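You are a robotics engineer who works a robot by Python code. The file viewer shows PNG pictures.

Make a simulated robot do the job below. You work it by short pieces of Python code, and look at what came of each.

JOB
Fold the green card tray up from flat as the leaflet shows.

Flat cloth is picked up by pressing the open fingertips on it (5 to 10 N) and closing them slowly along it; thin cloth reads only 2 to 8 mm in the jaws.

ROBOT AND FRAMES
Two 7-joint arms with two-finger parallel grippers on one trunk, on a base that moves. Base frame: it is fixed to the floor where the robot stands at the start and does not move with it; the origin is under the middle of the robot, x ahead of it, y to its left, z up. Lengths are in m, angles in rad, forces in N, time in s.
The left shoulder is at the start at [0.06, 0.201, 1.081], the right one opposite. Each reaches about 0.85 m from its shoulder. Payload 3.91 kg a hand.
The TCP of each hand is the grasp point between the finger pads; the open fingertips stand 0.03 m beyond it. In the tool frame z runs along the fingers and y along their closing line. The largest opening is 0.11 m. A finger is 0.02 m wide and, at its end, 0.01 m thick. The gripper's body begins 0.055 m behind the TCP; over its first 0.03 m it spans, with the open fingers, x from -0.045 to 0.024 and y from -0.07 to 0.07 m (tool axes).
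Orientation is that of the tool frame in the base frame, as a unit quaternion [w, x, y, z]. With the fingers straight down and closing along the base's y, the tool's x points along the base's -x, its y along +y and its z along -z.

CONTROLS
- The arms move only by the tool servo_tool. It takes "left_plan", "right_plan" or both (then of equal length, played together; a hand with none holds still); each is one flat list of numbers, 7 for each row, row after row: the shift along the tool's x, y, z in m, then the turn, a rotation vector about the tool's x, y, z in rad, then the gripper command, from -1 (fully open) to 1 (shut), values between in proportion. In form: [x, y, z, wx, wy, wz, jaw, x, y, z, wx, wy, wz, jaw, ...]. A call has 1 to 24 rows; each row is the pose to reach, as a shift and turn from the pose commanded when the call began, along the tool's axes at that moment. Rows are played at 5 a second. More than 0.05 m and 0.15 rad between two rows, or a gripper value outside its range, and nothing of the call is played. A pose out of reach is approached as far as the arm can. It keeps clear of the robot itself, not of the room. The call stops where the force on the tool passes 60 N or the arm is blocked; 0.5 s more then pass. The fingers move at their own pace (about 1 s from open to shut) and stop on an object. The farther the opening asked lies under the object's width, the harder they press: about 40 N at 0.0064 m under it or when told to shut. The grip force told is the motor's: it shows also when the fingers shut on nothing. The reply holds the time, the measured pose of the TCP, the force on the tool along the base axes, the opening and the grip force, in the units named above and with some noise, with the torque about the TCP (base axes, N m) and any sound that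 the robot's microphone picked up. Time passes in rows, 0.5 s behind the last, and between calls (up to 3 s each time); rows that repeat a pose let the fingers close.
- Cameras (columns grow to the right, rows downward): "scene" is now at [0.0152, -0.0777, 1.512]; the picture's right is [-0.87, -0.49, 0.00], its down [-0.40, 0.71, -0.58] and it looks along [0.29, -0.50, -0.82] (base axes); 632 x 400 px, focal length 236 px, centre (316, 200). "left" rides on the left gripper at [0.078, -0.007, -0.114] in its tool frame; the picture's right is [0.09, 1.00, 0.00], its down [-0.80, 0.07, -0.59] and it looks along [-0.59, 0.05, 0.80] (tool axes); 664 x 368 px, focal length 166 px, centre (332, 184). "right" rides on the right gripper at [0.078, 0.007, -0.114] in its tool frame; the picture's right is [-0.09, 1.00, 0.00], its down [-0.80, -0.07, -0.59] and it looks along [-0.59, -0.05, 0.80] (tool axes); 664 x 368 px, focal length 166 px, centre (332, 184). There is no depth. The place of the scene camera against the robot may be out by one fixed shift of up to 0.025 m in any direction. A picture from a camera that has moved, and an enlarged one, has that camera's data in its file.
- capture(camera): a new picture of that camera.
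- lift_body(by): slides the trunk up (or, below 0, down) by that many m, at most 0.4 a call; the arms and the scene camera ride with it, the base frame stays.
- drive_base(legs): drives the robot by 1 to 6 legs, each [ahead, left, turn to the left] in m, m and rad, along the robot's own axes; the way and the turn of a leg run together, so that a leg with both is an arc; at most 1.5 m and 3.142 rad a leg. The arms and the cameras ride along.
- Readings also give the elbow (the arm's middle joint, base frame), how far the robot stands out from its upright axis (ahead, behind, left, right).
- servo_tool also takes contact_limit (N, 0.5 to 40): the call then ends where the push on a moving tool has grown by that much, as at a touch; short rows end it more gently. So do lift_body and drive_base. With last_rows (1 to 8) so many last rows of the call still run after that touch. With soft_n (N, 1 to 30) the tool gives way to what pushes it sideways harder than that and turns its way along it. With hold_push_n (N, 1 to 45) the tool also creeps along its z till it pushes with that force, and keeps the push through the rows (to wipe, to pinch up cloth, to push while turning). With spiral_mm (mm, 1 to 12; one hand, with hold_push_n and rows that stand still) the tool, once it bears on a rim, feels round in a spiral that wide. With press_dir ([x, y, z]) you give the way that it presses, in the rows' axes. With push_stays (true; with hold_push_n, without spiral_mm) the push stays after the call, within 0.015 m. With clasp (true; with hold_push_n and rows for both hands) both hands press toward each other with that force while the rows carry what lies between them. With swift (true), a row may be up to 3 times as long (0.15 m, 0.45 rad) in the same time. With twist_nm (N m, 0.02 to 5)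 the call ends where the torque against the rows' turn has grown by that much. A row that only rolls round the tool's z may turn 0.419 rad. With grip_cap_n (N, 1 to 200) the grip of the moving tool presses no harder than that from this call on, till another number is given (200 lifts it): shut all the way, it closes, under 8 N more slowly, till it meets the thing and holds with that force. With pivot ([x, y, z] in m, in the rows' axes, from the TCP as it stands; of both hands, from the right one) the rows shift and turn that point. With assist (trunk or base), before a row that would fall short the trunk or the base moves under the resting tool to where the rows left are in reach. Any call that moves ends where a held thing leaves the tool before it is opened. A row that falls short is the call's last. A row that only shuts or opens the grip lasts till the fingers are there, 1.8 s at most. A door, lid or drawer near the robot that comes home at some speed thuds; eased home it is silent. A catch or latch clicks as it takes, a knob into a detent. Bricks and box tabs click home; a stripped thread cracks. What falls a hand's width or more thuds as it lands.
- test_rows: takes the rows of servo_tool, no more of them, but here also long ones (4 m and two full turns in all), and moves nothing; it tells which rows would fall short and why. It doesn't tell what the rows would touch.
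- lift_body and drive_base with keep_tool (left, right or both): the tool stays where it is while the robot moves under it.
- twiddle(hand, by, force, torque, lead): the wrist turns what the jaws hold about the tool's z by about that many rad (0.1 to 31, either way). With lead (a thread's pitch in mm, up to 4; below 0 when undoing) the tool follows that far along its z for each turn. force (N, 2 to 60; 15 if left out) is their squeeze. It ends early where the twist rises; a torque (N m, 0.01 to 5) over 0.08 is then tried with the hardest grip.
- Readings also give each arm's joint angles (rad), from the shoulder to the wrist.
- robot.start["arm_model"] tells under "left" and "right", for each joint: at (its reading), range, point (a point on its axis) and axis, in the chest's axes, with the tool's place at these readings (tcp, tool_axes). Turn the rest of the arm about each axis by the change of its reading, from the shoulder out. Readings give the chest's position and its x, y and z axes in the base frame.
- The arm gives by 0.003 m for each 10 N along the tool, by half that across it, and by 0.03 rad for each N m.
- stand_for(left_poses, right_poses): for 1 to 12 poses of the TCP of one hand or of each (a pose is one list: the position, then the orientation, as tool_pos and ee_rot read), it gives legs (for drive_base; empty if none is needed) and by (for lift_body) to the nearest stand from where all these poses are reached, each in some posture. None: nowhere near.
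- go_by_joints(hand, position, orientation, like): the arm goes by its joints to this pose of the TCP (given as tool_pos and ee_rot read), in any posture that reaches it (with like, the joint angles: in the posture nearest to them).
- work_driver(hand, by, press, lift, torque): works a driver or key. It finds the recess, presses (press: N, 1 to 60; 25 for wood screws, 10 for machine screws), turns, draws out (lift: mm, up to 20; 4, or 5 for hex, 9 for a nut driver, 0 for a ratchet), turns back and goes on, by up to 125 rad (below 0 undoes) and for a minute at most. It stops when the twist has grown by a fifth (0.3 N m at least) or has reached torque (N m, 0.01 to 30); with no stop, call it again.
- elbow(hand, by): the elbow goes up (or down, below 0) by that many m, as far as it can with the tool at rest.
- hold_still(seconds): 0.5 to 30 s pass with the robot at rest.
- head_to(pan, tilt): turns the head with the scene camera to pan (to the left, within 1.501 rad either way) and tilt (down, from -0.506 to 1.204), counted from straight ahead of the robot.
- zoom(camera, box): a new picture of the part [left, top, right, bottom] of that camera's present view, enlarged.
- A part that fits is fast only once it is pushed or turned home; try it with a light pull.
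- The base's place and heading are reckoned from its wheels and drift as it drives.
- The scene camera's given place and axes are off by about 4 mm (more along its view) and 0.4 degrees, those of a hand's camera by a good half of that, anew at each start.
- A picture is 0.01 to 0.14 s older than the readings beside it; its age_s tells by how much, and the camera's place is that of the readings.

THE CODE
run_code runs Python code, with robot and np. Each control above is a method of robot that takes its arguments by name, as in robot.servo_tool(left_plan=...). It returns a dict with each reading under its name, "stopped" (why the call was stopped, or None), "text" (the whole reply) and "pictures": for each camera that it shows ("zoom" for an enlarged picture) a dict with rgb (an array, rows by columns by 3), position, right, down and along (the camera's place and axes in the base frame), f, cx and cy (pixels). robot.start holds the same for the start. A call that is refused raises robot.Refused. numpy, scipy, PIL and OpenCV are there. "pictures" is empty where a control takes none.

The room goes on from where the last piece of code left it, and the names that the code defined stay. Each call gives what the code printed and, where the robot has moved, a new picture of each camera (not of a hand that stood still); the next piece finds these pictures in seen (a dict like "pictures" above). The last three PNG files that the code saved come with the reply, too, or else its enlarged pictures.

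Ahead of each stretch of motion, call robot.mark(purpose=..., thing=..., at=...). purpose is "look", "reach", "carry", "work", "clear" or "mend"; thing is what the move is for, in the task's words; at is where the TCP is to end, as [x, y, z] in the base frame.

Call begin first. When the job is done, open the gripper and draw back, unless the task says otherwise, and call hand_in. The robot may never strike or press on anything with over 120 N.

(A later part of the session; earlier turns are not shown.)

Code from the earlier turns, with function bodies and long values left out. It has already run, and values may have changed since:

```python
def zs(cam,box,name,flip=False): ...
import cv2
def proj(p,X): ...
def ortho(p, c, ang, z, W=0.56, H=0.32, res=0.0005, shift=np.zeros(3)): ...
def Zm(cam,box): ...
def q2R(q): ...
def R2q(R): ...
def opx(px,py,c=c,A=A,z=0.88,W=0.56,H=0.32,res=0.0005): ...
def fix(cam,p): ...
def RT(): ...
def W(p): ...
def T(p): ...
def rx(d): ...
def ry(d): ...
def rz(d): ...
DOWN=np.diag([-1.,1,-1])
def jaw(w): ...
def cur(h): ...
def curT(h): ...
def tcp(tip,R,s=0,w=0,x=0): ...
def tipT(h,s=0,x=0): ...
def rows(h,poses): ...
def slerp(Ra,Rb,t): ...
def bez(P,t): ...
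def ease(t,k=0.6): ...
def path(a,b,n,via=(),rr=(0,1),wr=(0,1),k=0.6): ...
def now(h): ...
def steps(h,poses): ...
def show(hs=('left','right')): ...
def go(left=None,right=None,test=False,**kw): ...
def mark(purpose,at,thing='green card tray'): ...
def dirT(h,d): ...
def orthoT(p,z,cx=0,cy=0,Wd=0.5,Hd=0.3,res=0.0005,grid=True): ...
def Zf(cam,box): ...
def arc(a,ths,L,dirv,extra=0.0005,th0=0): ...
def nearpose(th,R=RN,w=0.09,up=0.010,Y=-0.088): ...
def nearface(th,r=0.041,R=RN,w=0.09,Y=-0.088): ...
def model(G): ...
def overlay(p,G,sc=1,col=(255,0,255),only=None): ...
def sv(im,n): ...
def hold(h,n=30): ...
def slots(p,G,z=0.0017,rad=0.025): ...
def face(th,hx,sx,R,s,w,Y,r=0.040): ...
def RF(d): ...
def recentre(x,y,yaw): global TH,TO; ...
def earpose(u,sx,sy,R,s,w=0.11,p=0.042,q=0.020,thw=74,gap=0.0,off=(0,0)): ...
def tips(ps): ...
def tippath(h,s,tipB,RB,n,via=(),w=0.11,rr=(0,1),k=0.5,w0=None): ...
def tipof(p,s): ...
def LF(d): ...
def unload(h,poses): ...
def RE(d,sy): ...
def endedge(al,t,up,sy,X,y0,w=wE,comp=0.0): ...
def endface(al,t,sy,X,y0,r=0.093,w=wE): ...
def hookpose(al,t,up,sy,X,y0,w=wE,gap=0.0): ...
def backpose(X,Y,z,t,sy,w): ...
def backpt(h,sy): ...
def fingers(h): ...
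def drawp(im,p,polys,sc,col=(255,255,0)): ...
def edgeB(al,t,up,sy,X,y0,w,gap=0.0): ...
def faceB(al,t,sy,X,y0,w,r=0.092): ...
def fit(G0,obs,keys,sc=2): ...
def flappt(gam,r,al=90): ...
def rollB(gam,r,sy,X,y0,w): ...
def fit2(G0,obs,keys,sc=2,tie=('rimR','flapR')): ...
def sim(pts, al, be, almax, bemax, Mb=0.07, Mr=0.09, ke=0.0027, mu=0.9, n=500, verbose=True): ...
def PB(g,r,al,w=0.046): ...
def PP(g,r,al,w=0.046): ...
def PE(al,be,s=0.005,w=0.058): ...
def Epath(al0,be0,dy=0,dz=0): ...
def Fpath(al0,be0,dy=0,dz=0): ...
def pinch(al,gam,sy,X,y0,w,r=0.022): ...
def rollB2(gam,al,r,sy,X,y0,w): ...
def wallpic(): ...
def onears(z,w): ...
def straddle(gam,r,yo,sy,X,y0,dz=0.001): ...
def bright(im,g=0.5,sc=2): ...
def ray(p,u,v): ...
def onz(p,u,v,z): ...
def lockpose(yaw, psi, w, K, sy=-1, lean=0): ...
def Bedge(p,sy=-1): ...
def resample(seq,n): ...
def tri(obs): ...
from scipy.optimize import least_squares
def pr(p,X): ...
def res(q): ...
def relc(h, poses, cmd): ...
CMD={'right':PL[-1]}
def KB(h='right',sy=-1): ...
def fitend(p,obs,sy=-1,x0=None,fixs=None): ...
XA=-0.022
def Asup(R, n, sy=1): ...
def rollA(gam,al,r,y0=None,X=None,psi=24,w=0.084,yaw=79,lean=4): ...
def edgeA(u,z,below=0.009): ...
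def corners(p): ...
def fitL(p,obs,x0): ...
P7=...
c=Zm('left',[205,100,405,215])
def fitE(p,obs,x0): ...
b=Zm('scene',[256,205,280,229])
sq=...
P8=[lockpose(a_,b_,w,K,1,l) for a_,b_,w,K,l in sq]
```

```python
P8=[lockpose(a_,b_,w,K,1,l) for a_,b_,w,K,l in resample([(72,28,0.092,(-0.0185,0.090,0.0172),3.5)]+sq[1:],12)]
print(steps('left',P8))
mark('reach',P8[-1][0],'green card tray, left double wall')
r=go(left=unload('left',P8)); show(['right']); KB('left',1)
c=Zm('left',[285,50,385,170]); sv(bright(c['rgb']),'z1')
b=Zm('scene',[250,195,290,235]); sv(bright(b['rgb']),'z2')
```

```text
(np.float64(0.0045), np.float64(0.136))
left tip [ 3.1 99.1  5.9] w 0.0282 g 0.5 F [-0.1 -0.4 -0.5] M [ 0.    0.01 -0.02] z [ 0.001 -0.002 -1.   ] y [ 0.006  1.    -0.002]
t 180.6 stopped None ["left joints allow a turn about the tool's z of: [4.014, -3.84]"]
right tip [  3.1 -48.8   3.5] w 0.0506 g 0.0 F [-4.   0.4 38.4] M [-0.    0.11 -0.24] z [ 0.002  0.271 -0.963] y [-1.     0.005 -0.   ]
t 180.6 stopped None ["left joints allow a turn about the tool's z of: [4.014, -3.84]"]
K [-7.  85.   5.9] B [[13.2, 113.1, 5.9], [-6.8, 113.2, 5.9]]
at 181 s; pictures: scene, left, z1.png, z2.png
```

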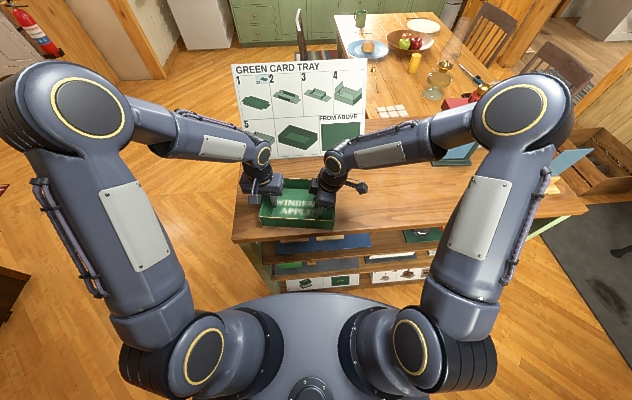

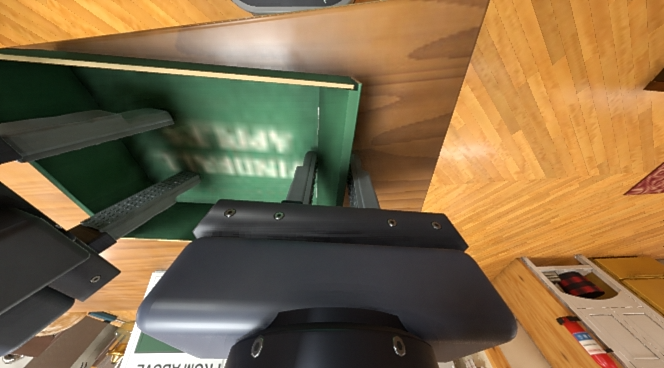

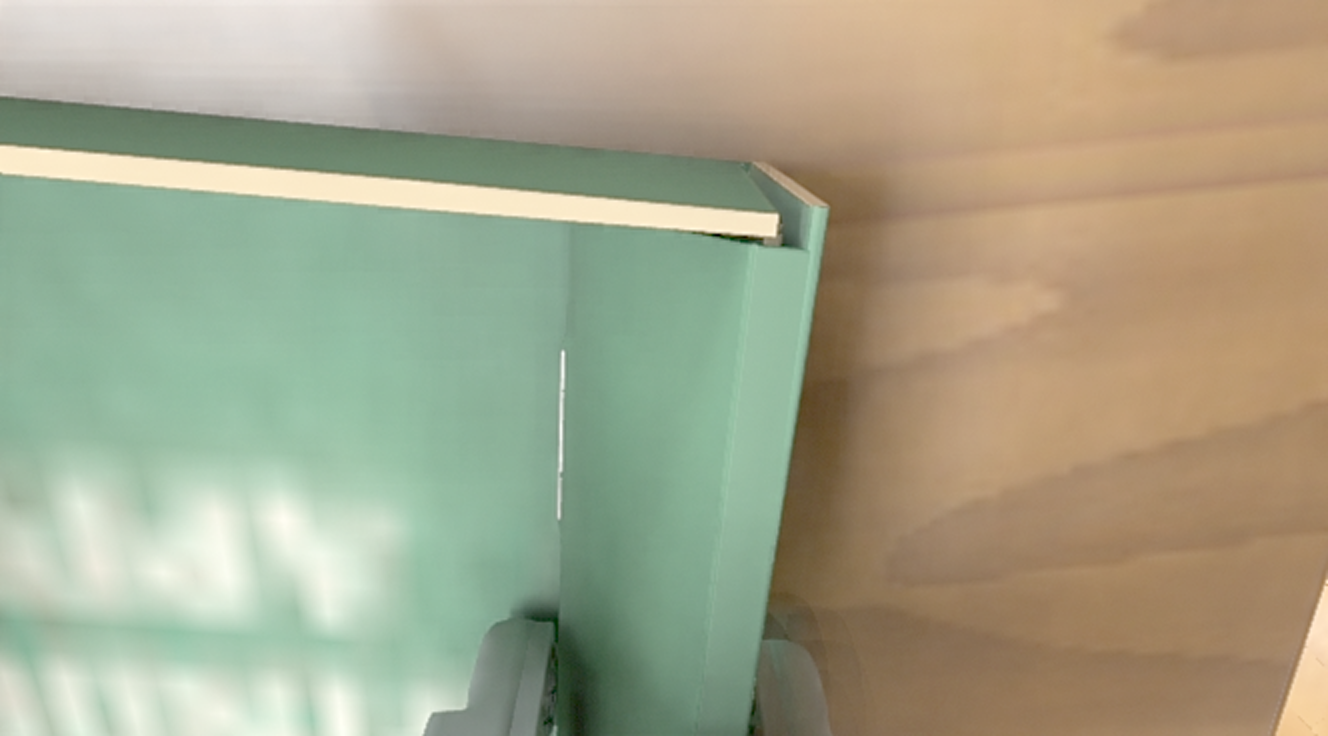

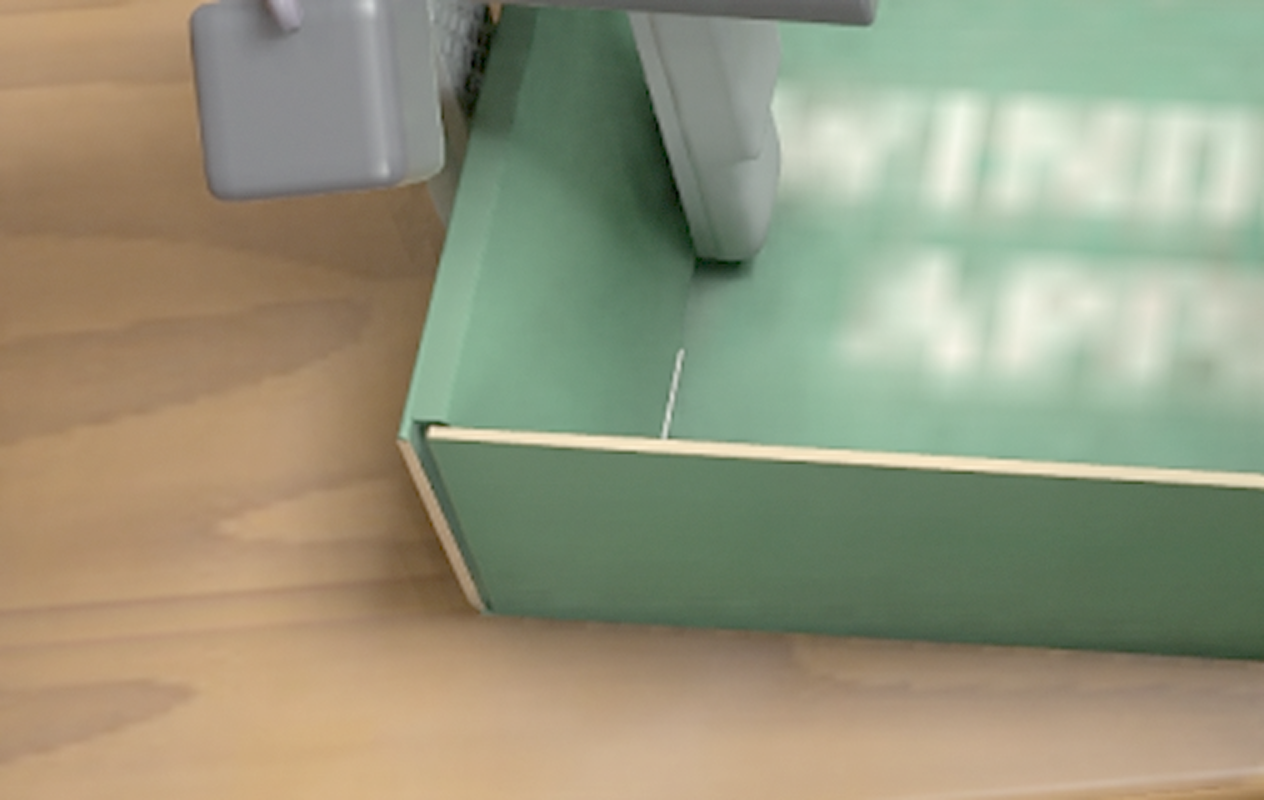

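```python
def pin(Yc,w,lean,z=0.0075,X=0.003):
    R=RE(lean,1); return (tcp([X,Yc,z],R),R,w)
P9=[pin(*v) for v in ((0.0985,0.0215,0),(0.0985,0.0165,0),(0.099,0.0165,1.5),(0.1002,0.0125,3),(0.1017,0.0085,3.5),(0.103,0.0045,3),(0.1035,0.0045,2.5),(0.1035,0.0045,1),(0.1035,0.0045,-0.5),(0.1035,0.0045,-0.5))]
mark('work',P9[-1][0],'green card tray, left end tabs')
r=go(left=P9); show(['right'])
c=Zm('left',[300,65,370,145]); sv(bright(c['rgb']),'z1')
b=Zm('scene',[250,195,290,235]); sv(bright(b['rgb']),'z2')
```

```text
left tip [  3.1 103.6   7.4] w 0.0059 g 8.6 F [-1.3  2.7  1. ] M [0.05 0.18 0.02] z [-0.003  0.01  -1.   ] y [-0.008  1.     0.01 ]
t 183.3 stopped None ["left joints allow a turn about the tool's z of: [4.014, -3.84]"]
right tip [  3.2 -48.7   3.5] w 0.0506 g 0.1 F [-2.7  1.  36.7] M [-0.03  0.08 -0.23] z [ 0.002  0.271 -0.963] y [-1.     0.005 -0.   ]
t 183.3 stopped None ["left joints allow a turn about the tool's z of: [4.014, -3.84]"]
at 183 s; pictures: scene, left, z1.png, z2.png
```

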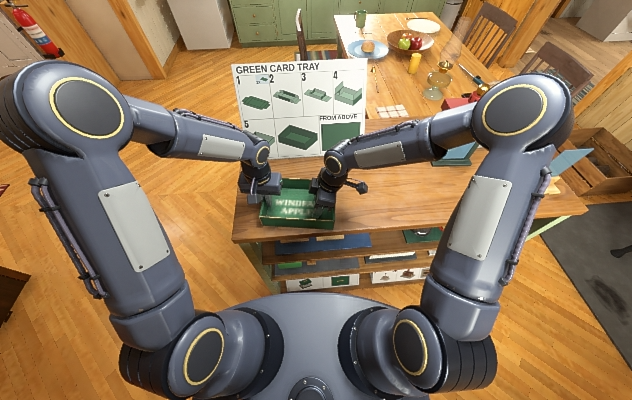

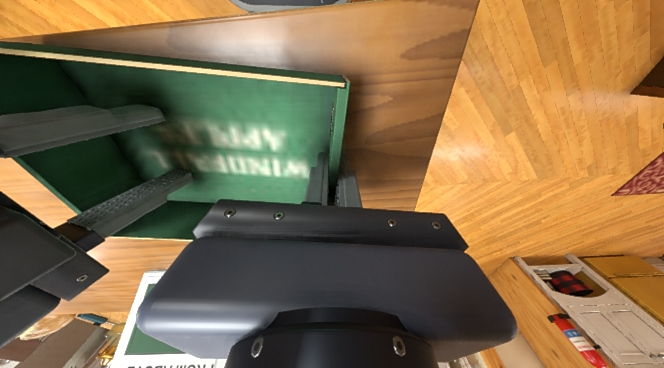

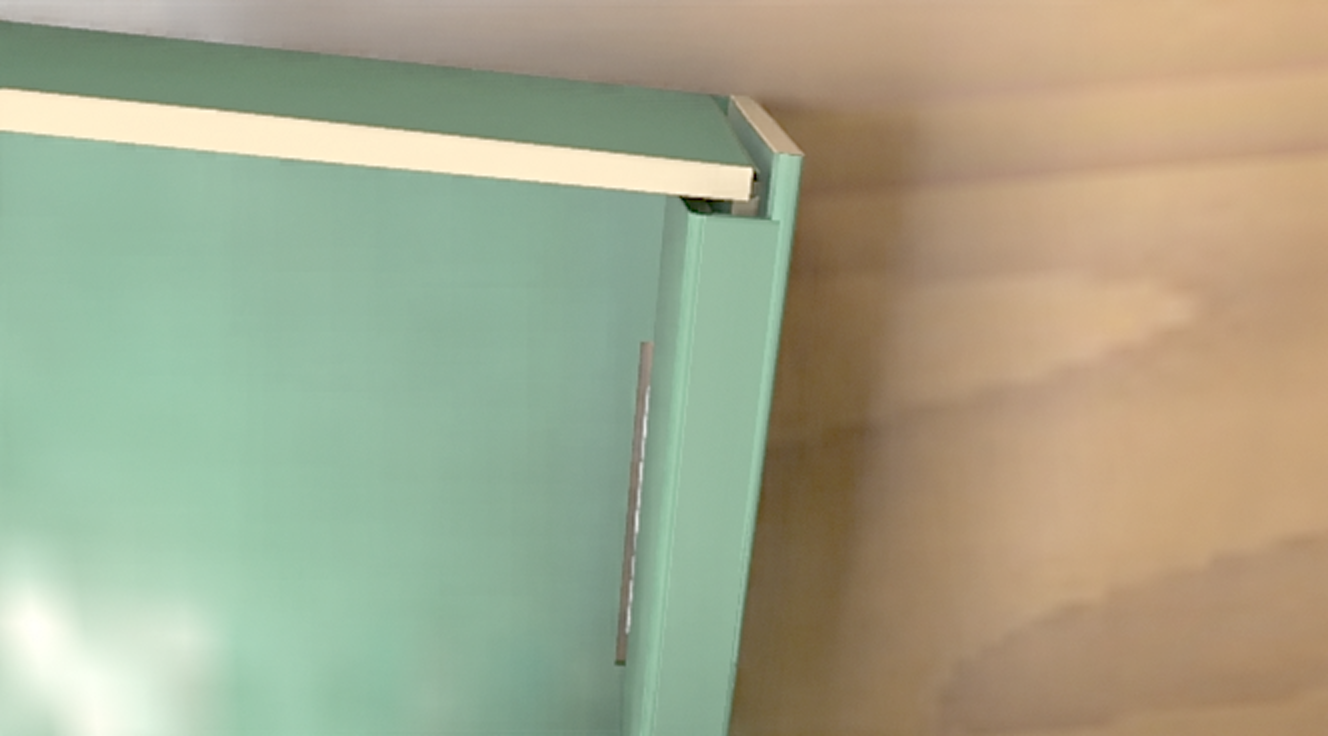

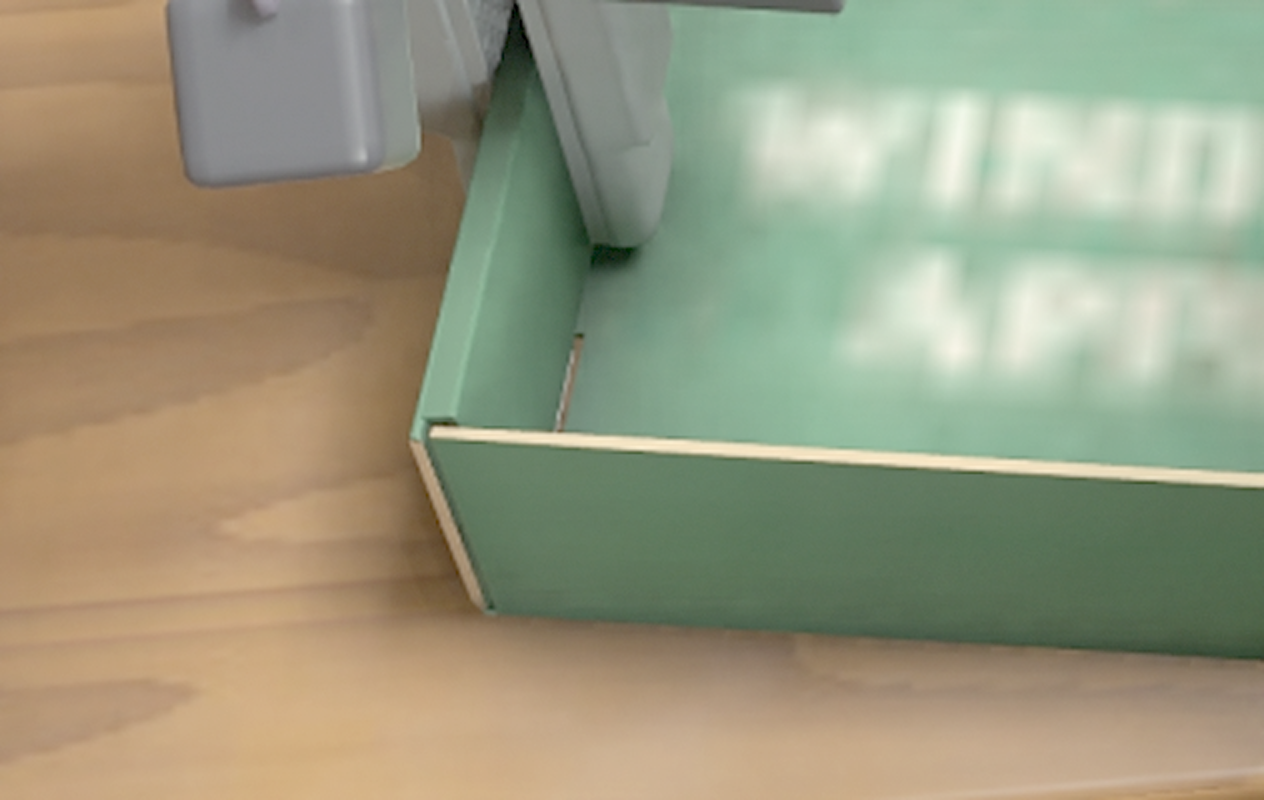

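```python
pL,RL,_=now('left')
P10=[(pL+np.array([0,0.0003,-dz]),RL,w) for dz,w in ((0.003,0.0045),(0.006,0.001),(0.009,0.001),(0.012,0.001),(0.015,0.001),(0.017,0.001))]
mark('work',pL+np.array([0,0,-0.003]),'green card tray, left end tabs')
r=go(left=P10); show(['right'])
c=Zm('left',[300,65,370,145]); sv(bright(c['rgb']),'z1')
b=Zm('scene',[250,195,290,235]); sv(bright(b['rgb']),'z2')
```

```text
left tip [  3.4 103.7   6.9] w 0.0055 g 39.8 F [-5.   7.8 41.1] M [0.09 0.33 0.1 ] z [ 0.     0.013 -1.   ] y [-0.007  1.     0.013]
t 184.7 stopped None ["left joints allow a turn about the tool's z of: [4.014, -3.84]"]
right tip [  3.2 -48.8   3.5] w 0.0506 g 0.0 F [ 1.6  1.2 37.3] M [-0.05  0.26 -0.2 ] z [ 0.002  0.273 -0.962] y [-1.     0.003 -0.001]
t 184.7 stopped None ["left joints allow a turn about the tool's z of: [4.014, -3.84]"]
at 185 s; pictures: scene, z1.png, z2.png
```

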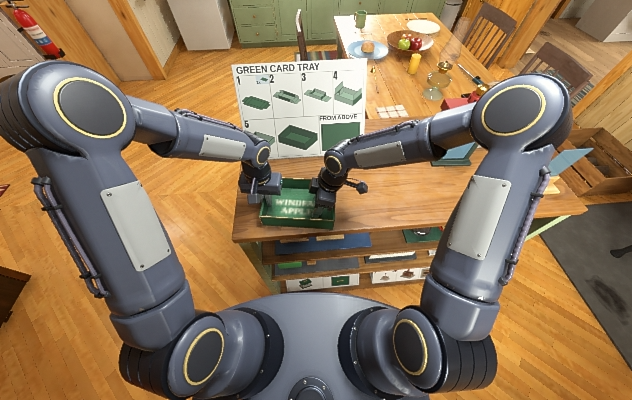

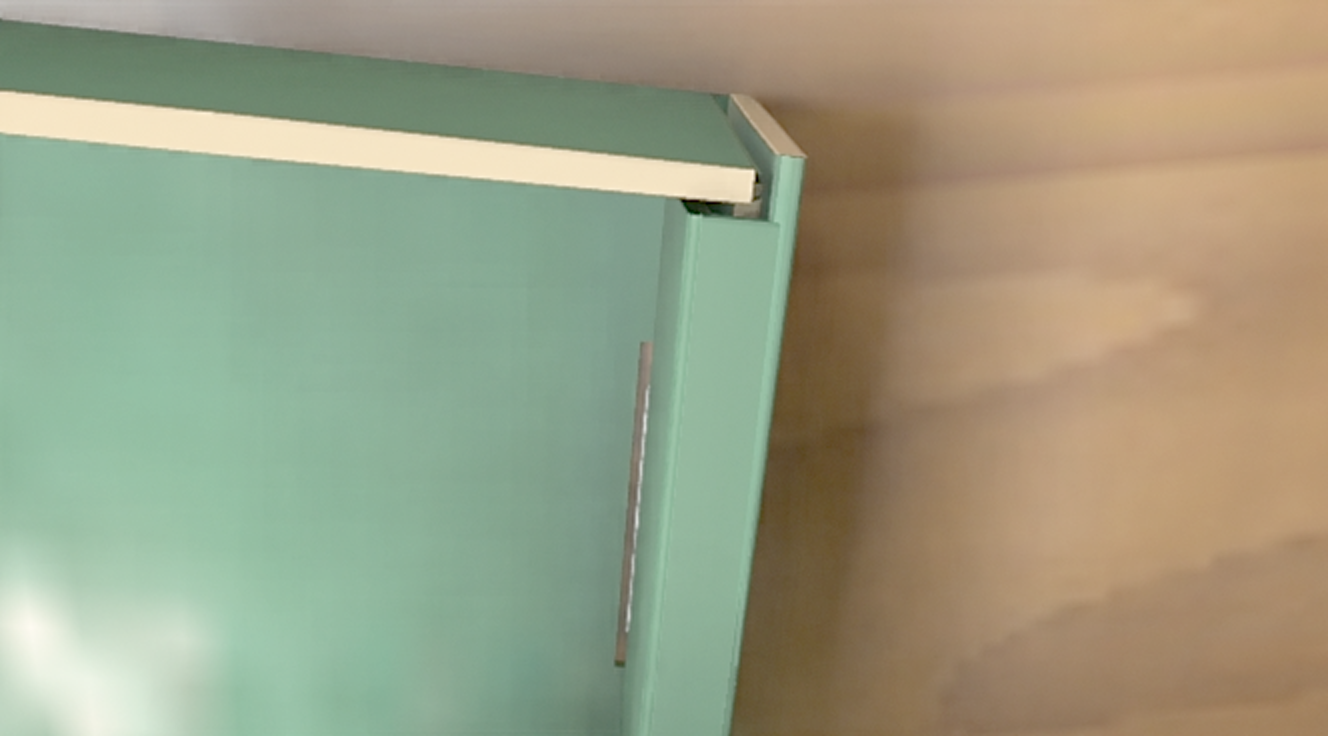

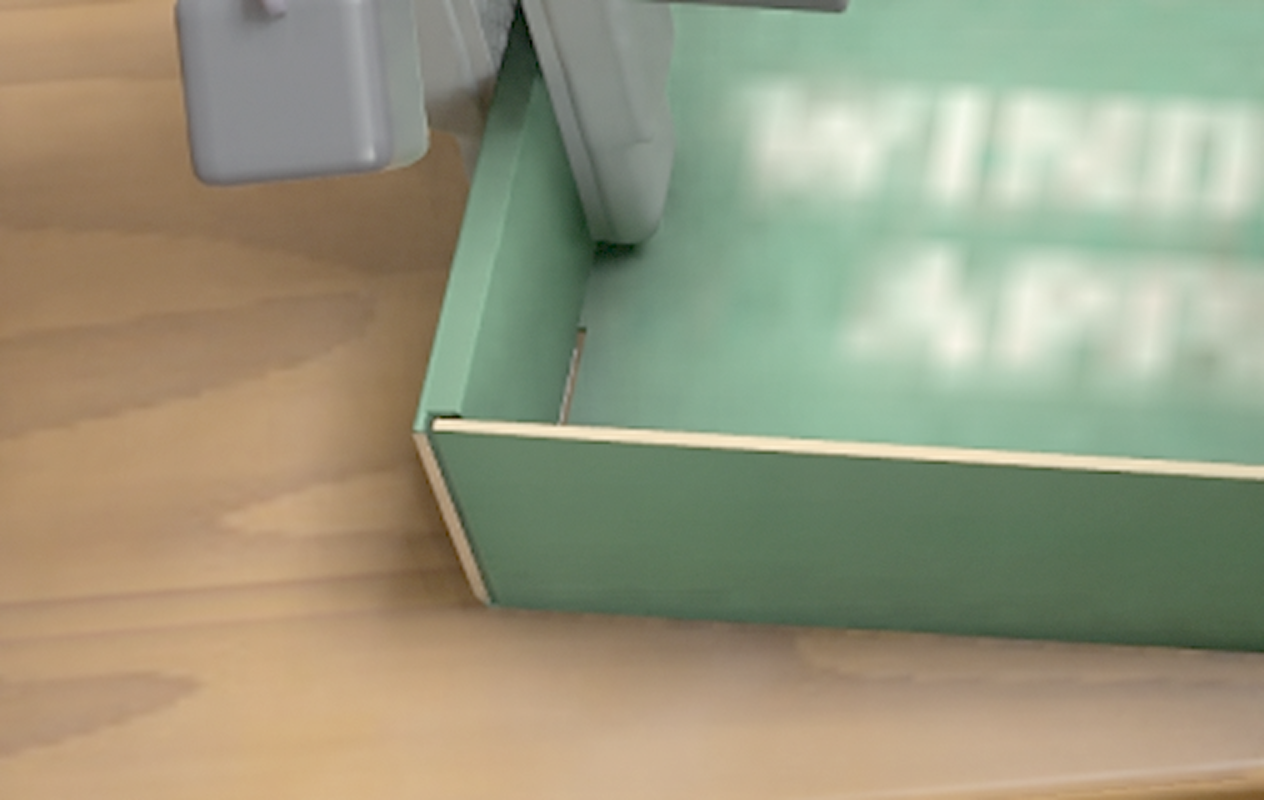

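```python
pL,RL,_=now('left')
r=go(left=[(pL,RL,0.001)]*3,grip_cap_n=22); show(['right'])
c=Zm('left',[300,65,370,145]); sv(bright(c['rgb']),'z1')
b=Zm('scene',[250,195,290,235]); sv(bright(b['rgb']),'z2')
```

```text
left tip [  4.4 102.8   4.4] w 0.0065 g 22.5 F [-3.6  5.8 32.7] M [-0.   -0.05  0.12] z [ 0.011  0.012 -1.   ] y [-0.002  1.     0.012]
t 185.9 stopped None ["left joints allow a turn about the tool's z of: [4.014, -3.84]", 'heard: click, click']
right tip [  3.2 -48.9   3.5] w 0.0506 g 0.0 F [-0.2 -0.  38.2] M [-0.02  0.16 -0.21] z [ 0.002  0.273 -0.962] y [-1.     0.003 -0.001]
t 185.9 stopped None ["left joints allow a turn about the tool's z of: [4.014, -3.84]", 'heard: click, click']
at 186 s; pictures: scene, left, z1.png, z2.png
```

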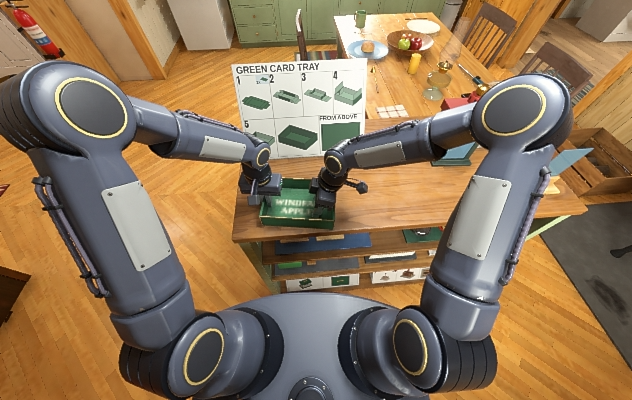

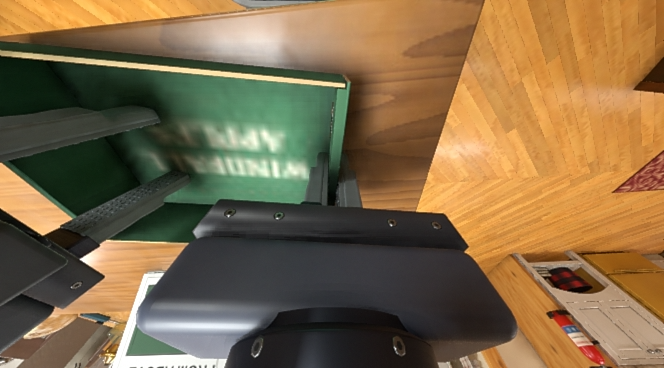

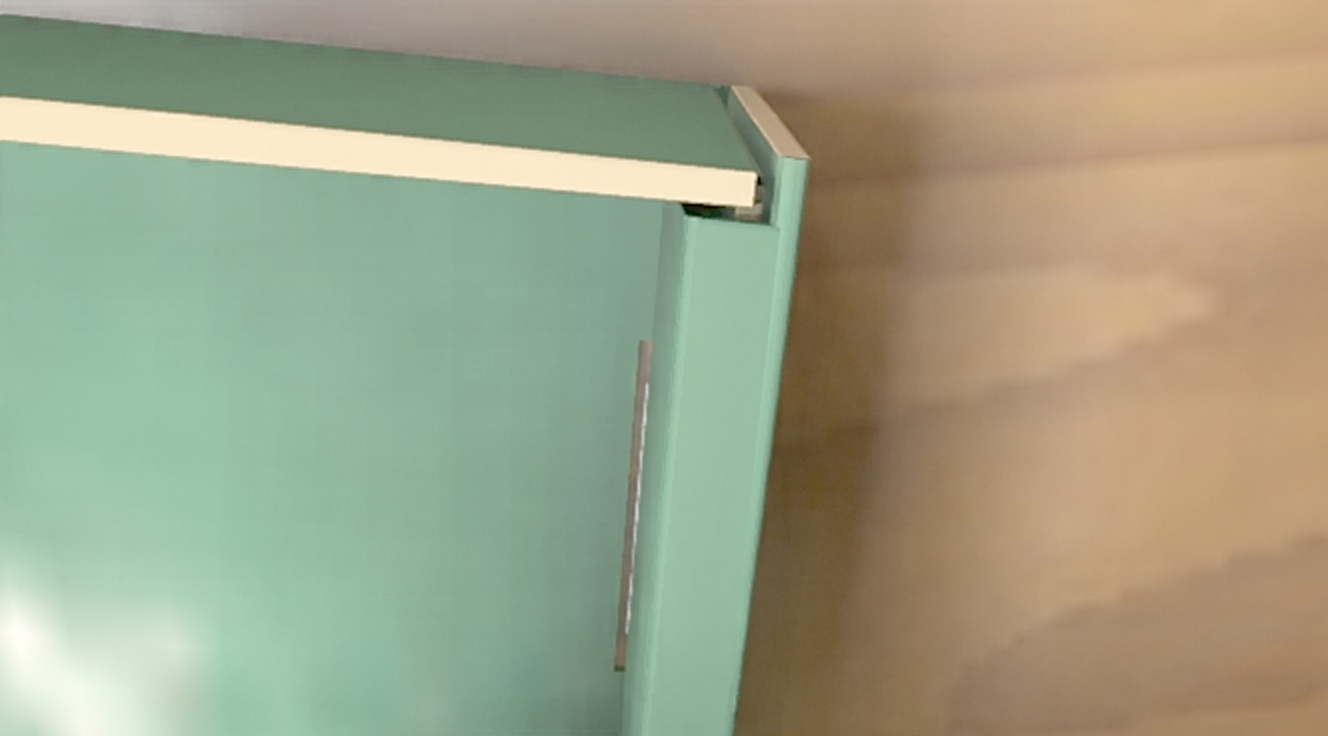

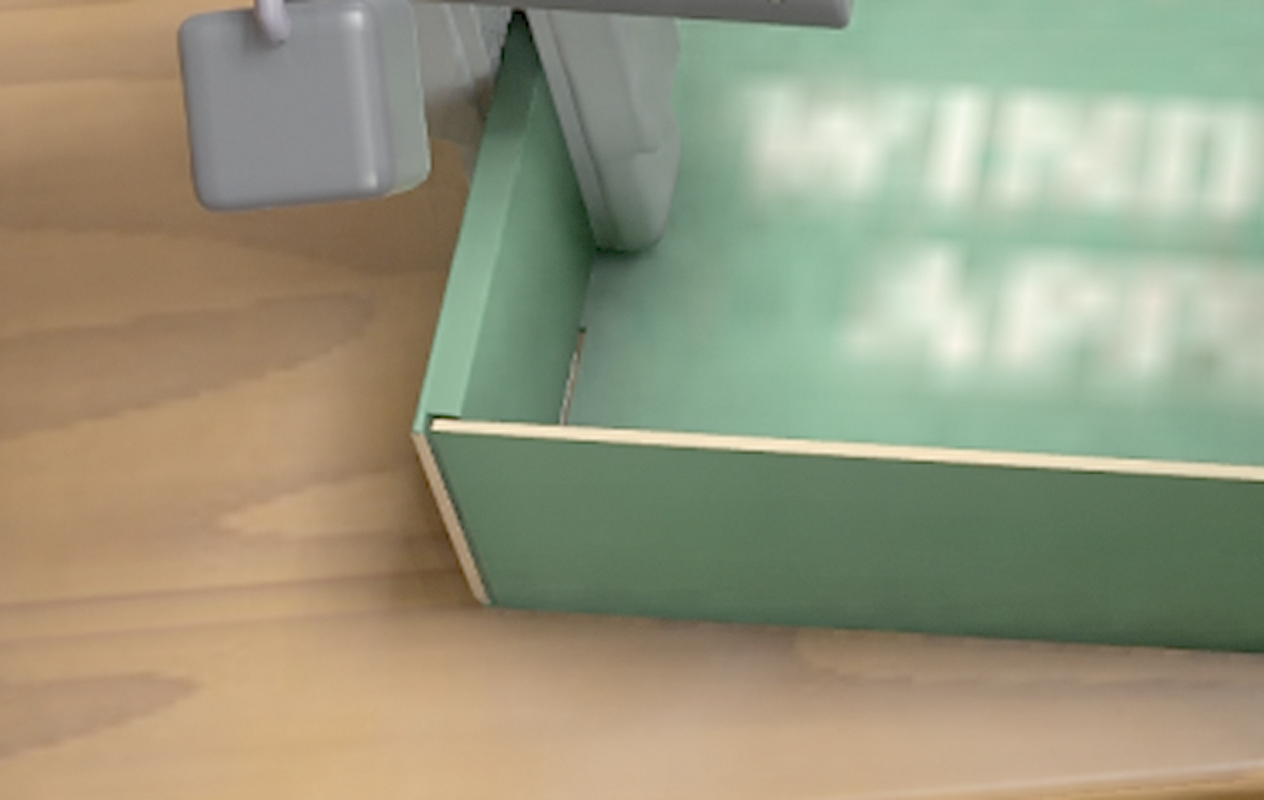

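```python
pL,RL,_=now('left'); R0=now('right')
dL=np.array([-0.001,0.0005,0.014])
sl=np.array([0.028,-0.035,0.0])
PLft=[(pL+dL*f,RL,0.001) for f in (0.35,0.75,1,1)]+[(pL+dL+sl*ease(t,0.6),RL,0.001) for t in np.linspace(1/6,1,6)]
Rc=rx(10)@rz(75)@DOWN
Rout=(tcp([-0.01,-0.22,0.15],Rc),Rc,0.11)
PRt=path(R0,Rout,10,via=[R0[0]+np.array([0,0.0,0.10]),Rout[0]+np.array([0,0.11,0.005])],rr=(0.35,1),wr=(0.45,1))
for p_ in PRt:
    cr=corners(p_); print((cr[:,1].min()*1e3).round(0),(cr[:,2].min()*1e3).round(0),round(p_[2],3),end=' | ')
PRt=unload('right',PRt)
go(left=PLft,right=PRt,test=True)
```

```text
-59.0 17.0 0.05 | -62.0 41.0 0.05 | -69.0 67.0 0.05 | -83.0 92.0 0.05 | -104.0 113.0 0.054 | -131.0 130.0 0.065 | -163.0 140.0 0.077 | -195.0 145.0 0.089 | -224.0 146.0 0.101 | -246.0 145.0 0.11 | [(np.float64(0.0095), np.float64(0.0)), (np.float64(0.0311), np.float64(0.049))]
every row is in reach
at 186 s; pictures: scene
```

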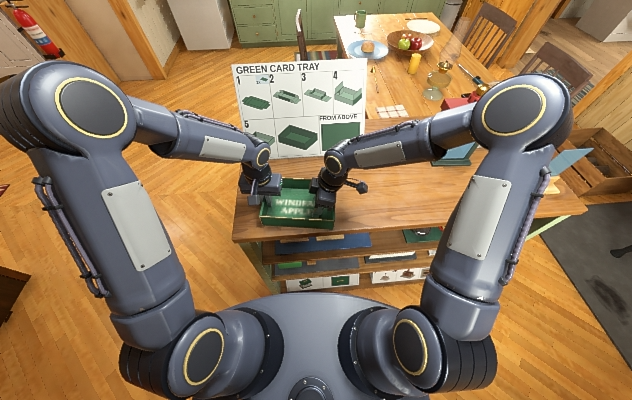

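```python
mark('carry',pL+sl,'green card tray, back from the counter edge')
r=go(left=PLft,right=PRt)
b=Zm('scene',[240,155,370,240]); sv(bright(b['rgb']),'z2')
```

```text
left tip [30.6 67.5  4.6] w 0.0061 g 21.1 F [-0.6 -0.3 -0.4] M [-0.02 -0.04  0.  ] z [ 0.001  0.009 -1.   ] y [-0.004  1.     0.009]
right tip [  -9.  -220.6  148.4] w 0.1099 g 0.1 F [ 0.1 -0.9  0.4] M [-0.07 -0.01 -0.01] z [-0.007  0.169 -0.986] y [-0.968  0.247  0.049]
t 189.0 stopped None ["left joints allow a turn about the tool's z of: [4.014, -3.665]", "right joints allow a turn about the tool's z of: [4.014, -2.793]"]
at 189 s; pictures: scene, right, left, z2.png
```

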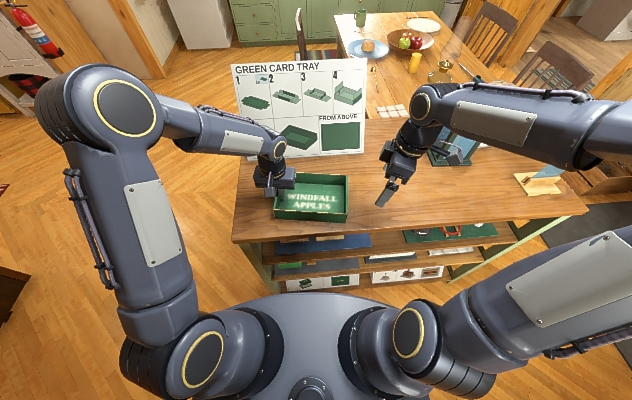

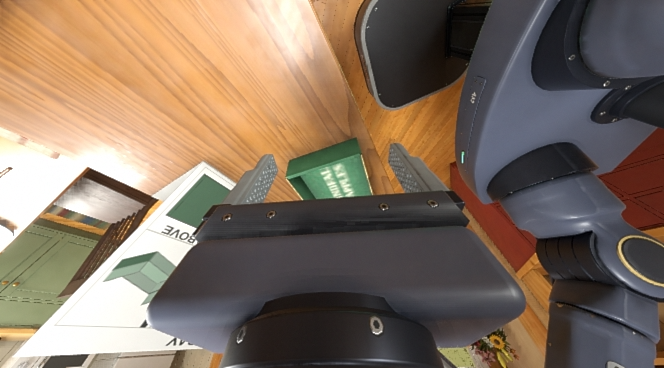

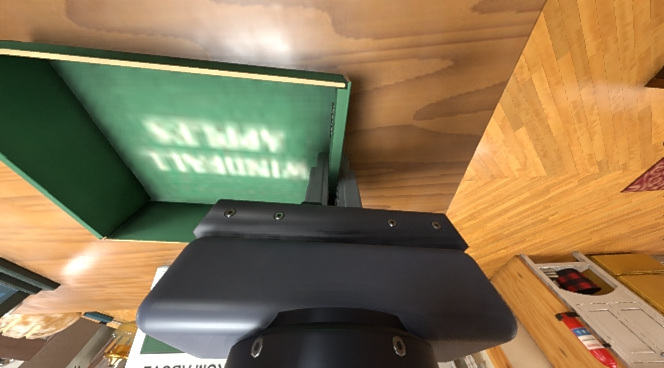

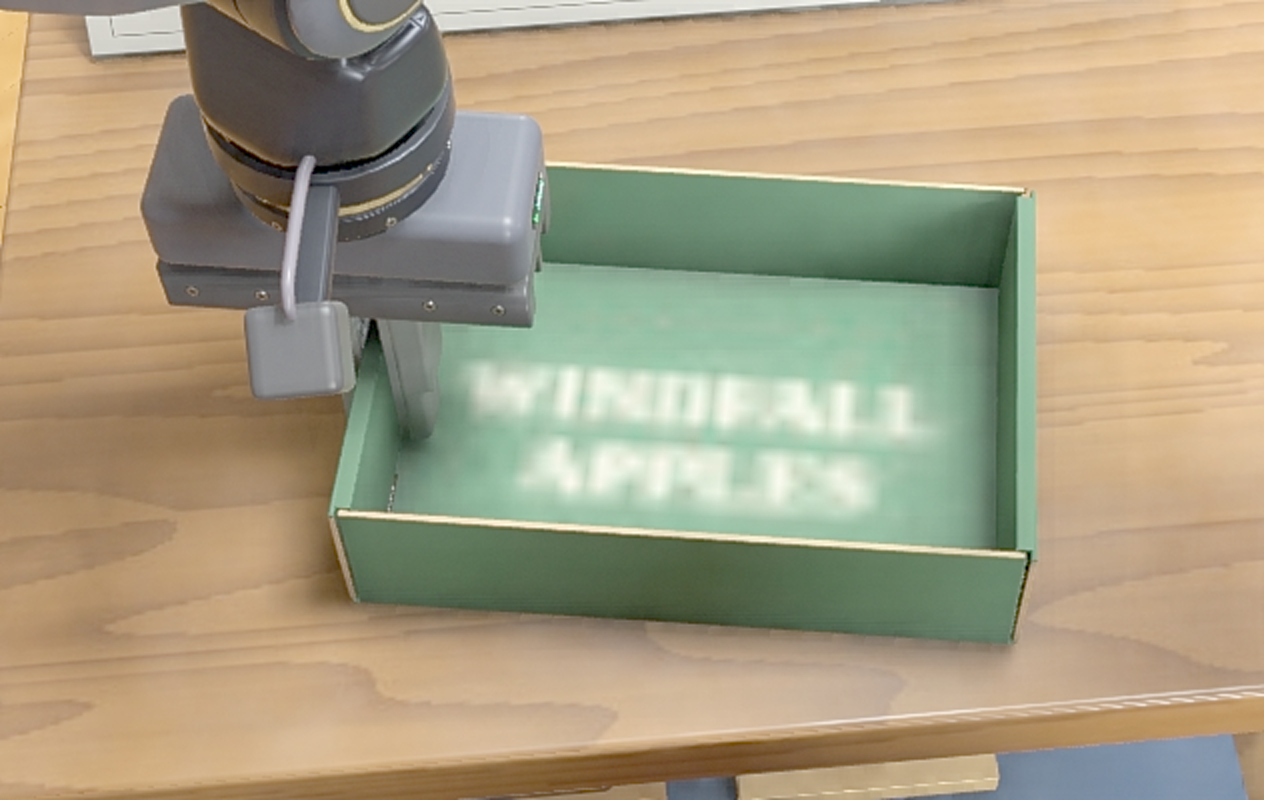

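```python
L0=now('left'); Lout=(tcp([0.0,0.19,0.15],DOWN),DOWN,0.11)
PLft=[(L0[0],L0[1],0.03),(L0[0]+np.array([0,0,0.001]),L0[1],0.05)]+path((L0[0]+np.array([0,0,0.001]),L0[1],0.05),Lout,9,via=[L0[0]+np.array([0,0,0.11]),Lout[0]+np.array([0.015,-0.09,0.0])],wr=(0,0.6))
for p_ in PLft:
    cl=corners(p_); print((cl[:4,1].max()*1e3).round(0),(cl[:,2].min()*1e3).round(0),end=' | ')
mark('clear',Lout[0],'green card tray')
r=go(left=PLft,grip_cap_n=200)
b=Zm('scene',[255,160,365,232]); sv(bright(b['rgb'],0.6),'z1')
l=Zm('scene',[228,60,372,162]); sv(bright(l['rgb'],0.8),'z2')
```

```text
53.0 4.0 | 43.0 5.0 | 38.0 26.0 | 35.0 53.0 | 34.0 82.0 | 39.0 108.0 | 51.0 127.0 | 71.0 140.0 | 95.0 147.0 | 118.0 149.0 | 135.0 150.0 | left tip [  1.  191.5 149.7] w 0.11 g 0.1 F [-0.2  0.5  0.1] M [0.04 0.01 0.  ] z [-0.002 -0.001 -1.   ] y [-0.002  1.    -0.001]
t 192.7 stopped None ["left joints allow a turn about the tool's z of: [3.316, -2.967]"]
at 193 s; pictures: scene, left, z1.png, z2.png
```

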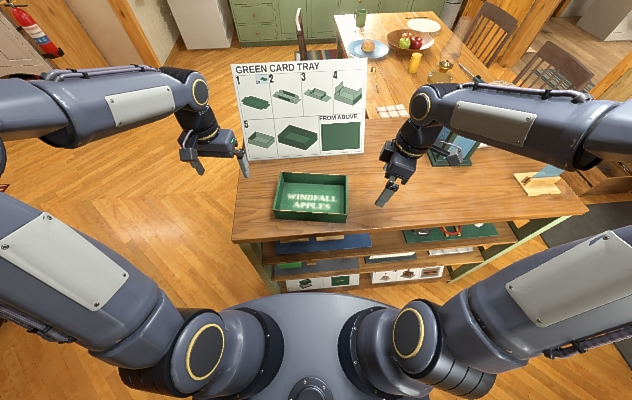

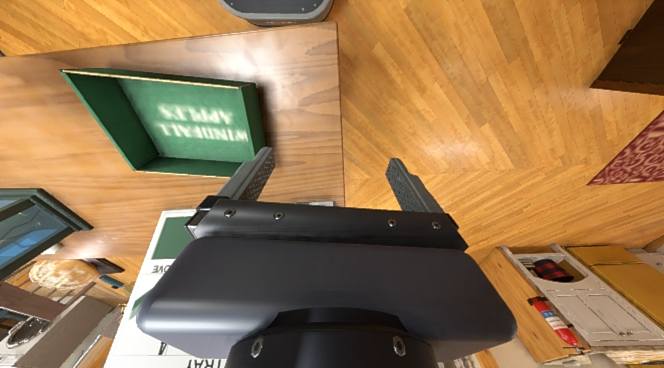

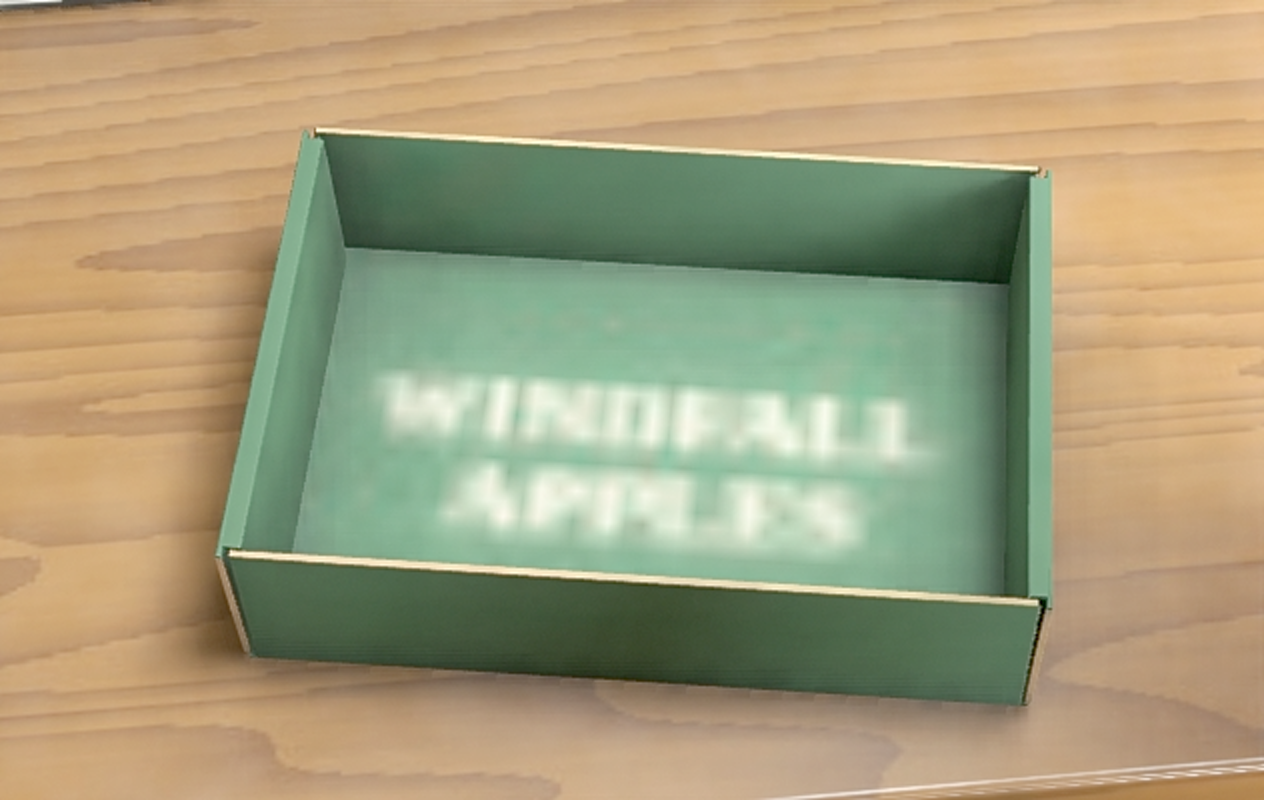

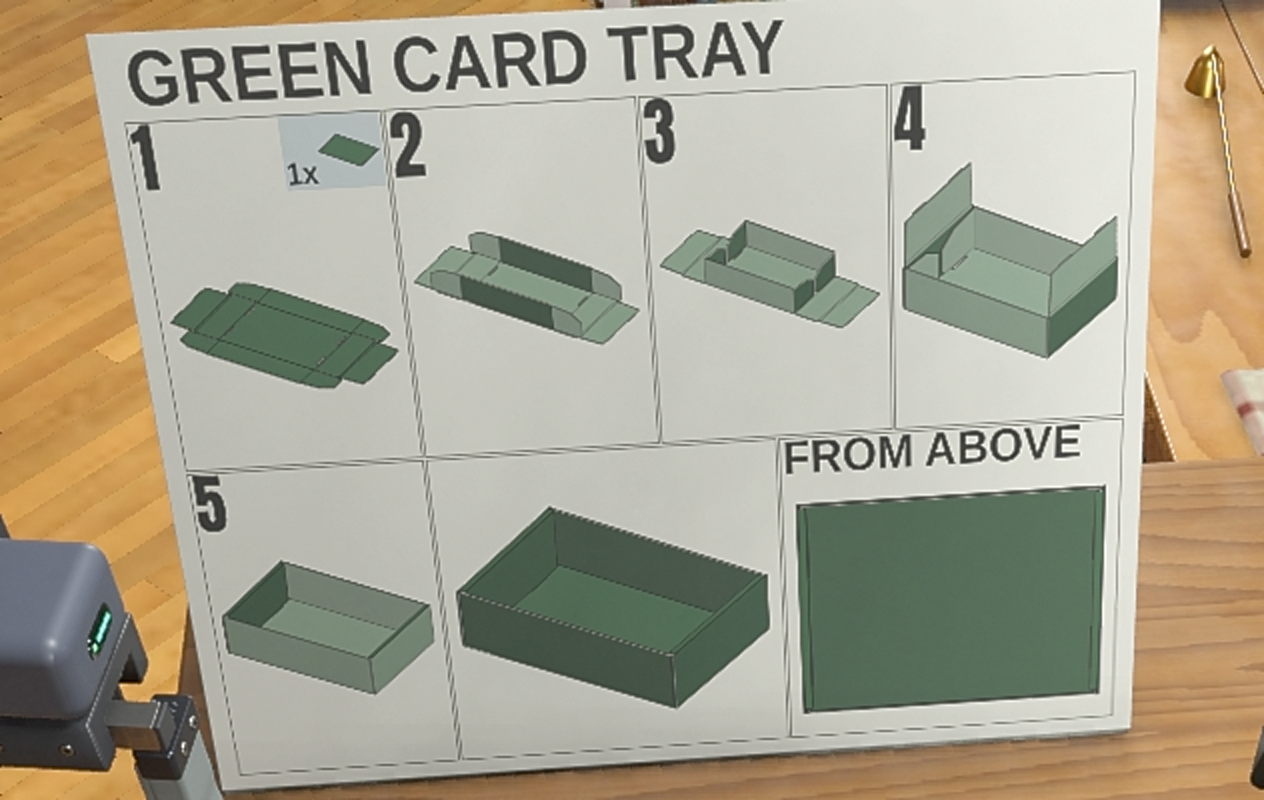

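```python
r=robot.hold_still(seconds=4); print([l for l in r['text'].split('\n') if 'heard' in l])
b2=Zm('scene',[255,160,365,232]); sv(bright(b2['rgb'],0.6),'z1')
c=Zm('left',[45,55,285,190]); sv(bright(c['rgb'],0.6),'z2')
d=np.abs(cv2.GaussianBlur(b2['rgb'],(5,5),0).astype(int)-cv2.GaussianBlur(b['rgb'],(5,5),0).astype(int)).max(2); print(d.mean(),(d>30).sum())
```

```text
[]
0.8397666139240506 0
at 197 s; pictures: scene, z1.png, z2.png
```

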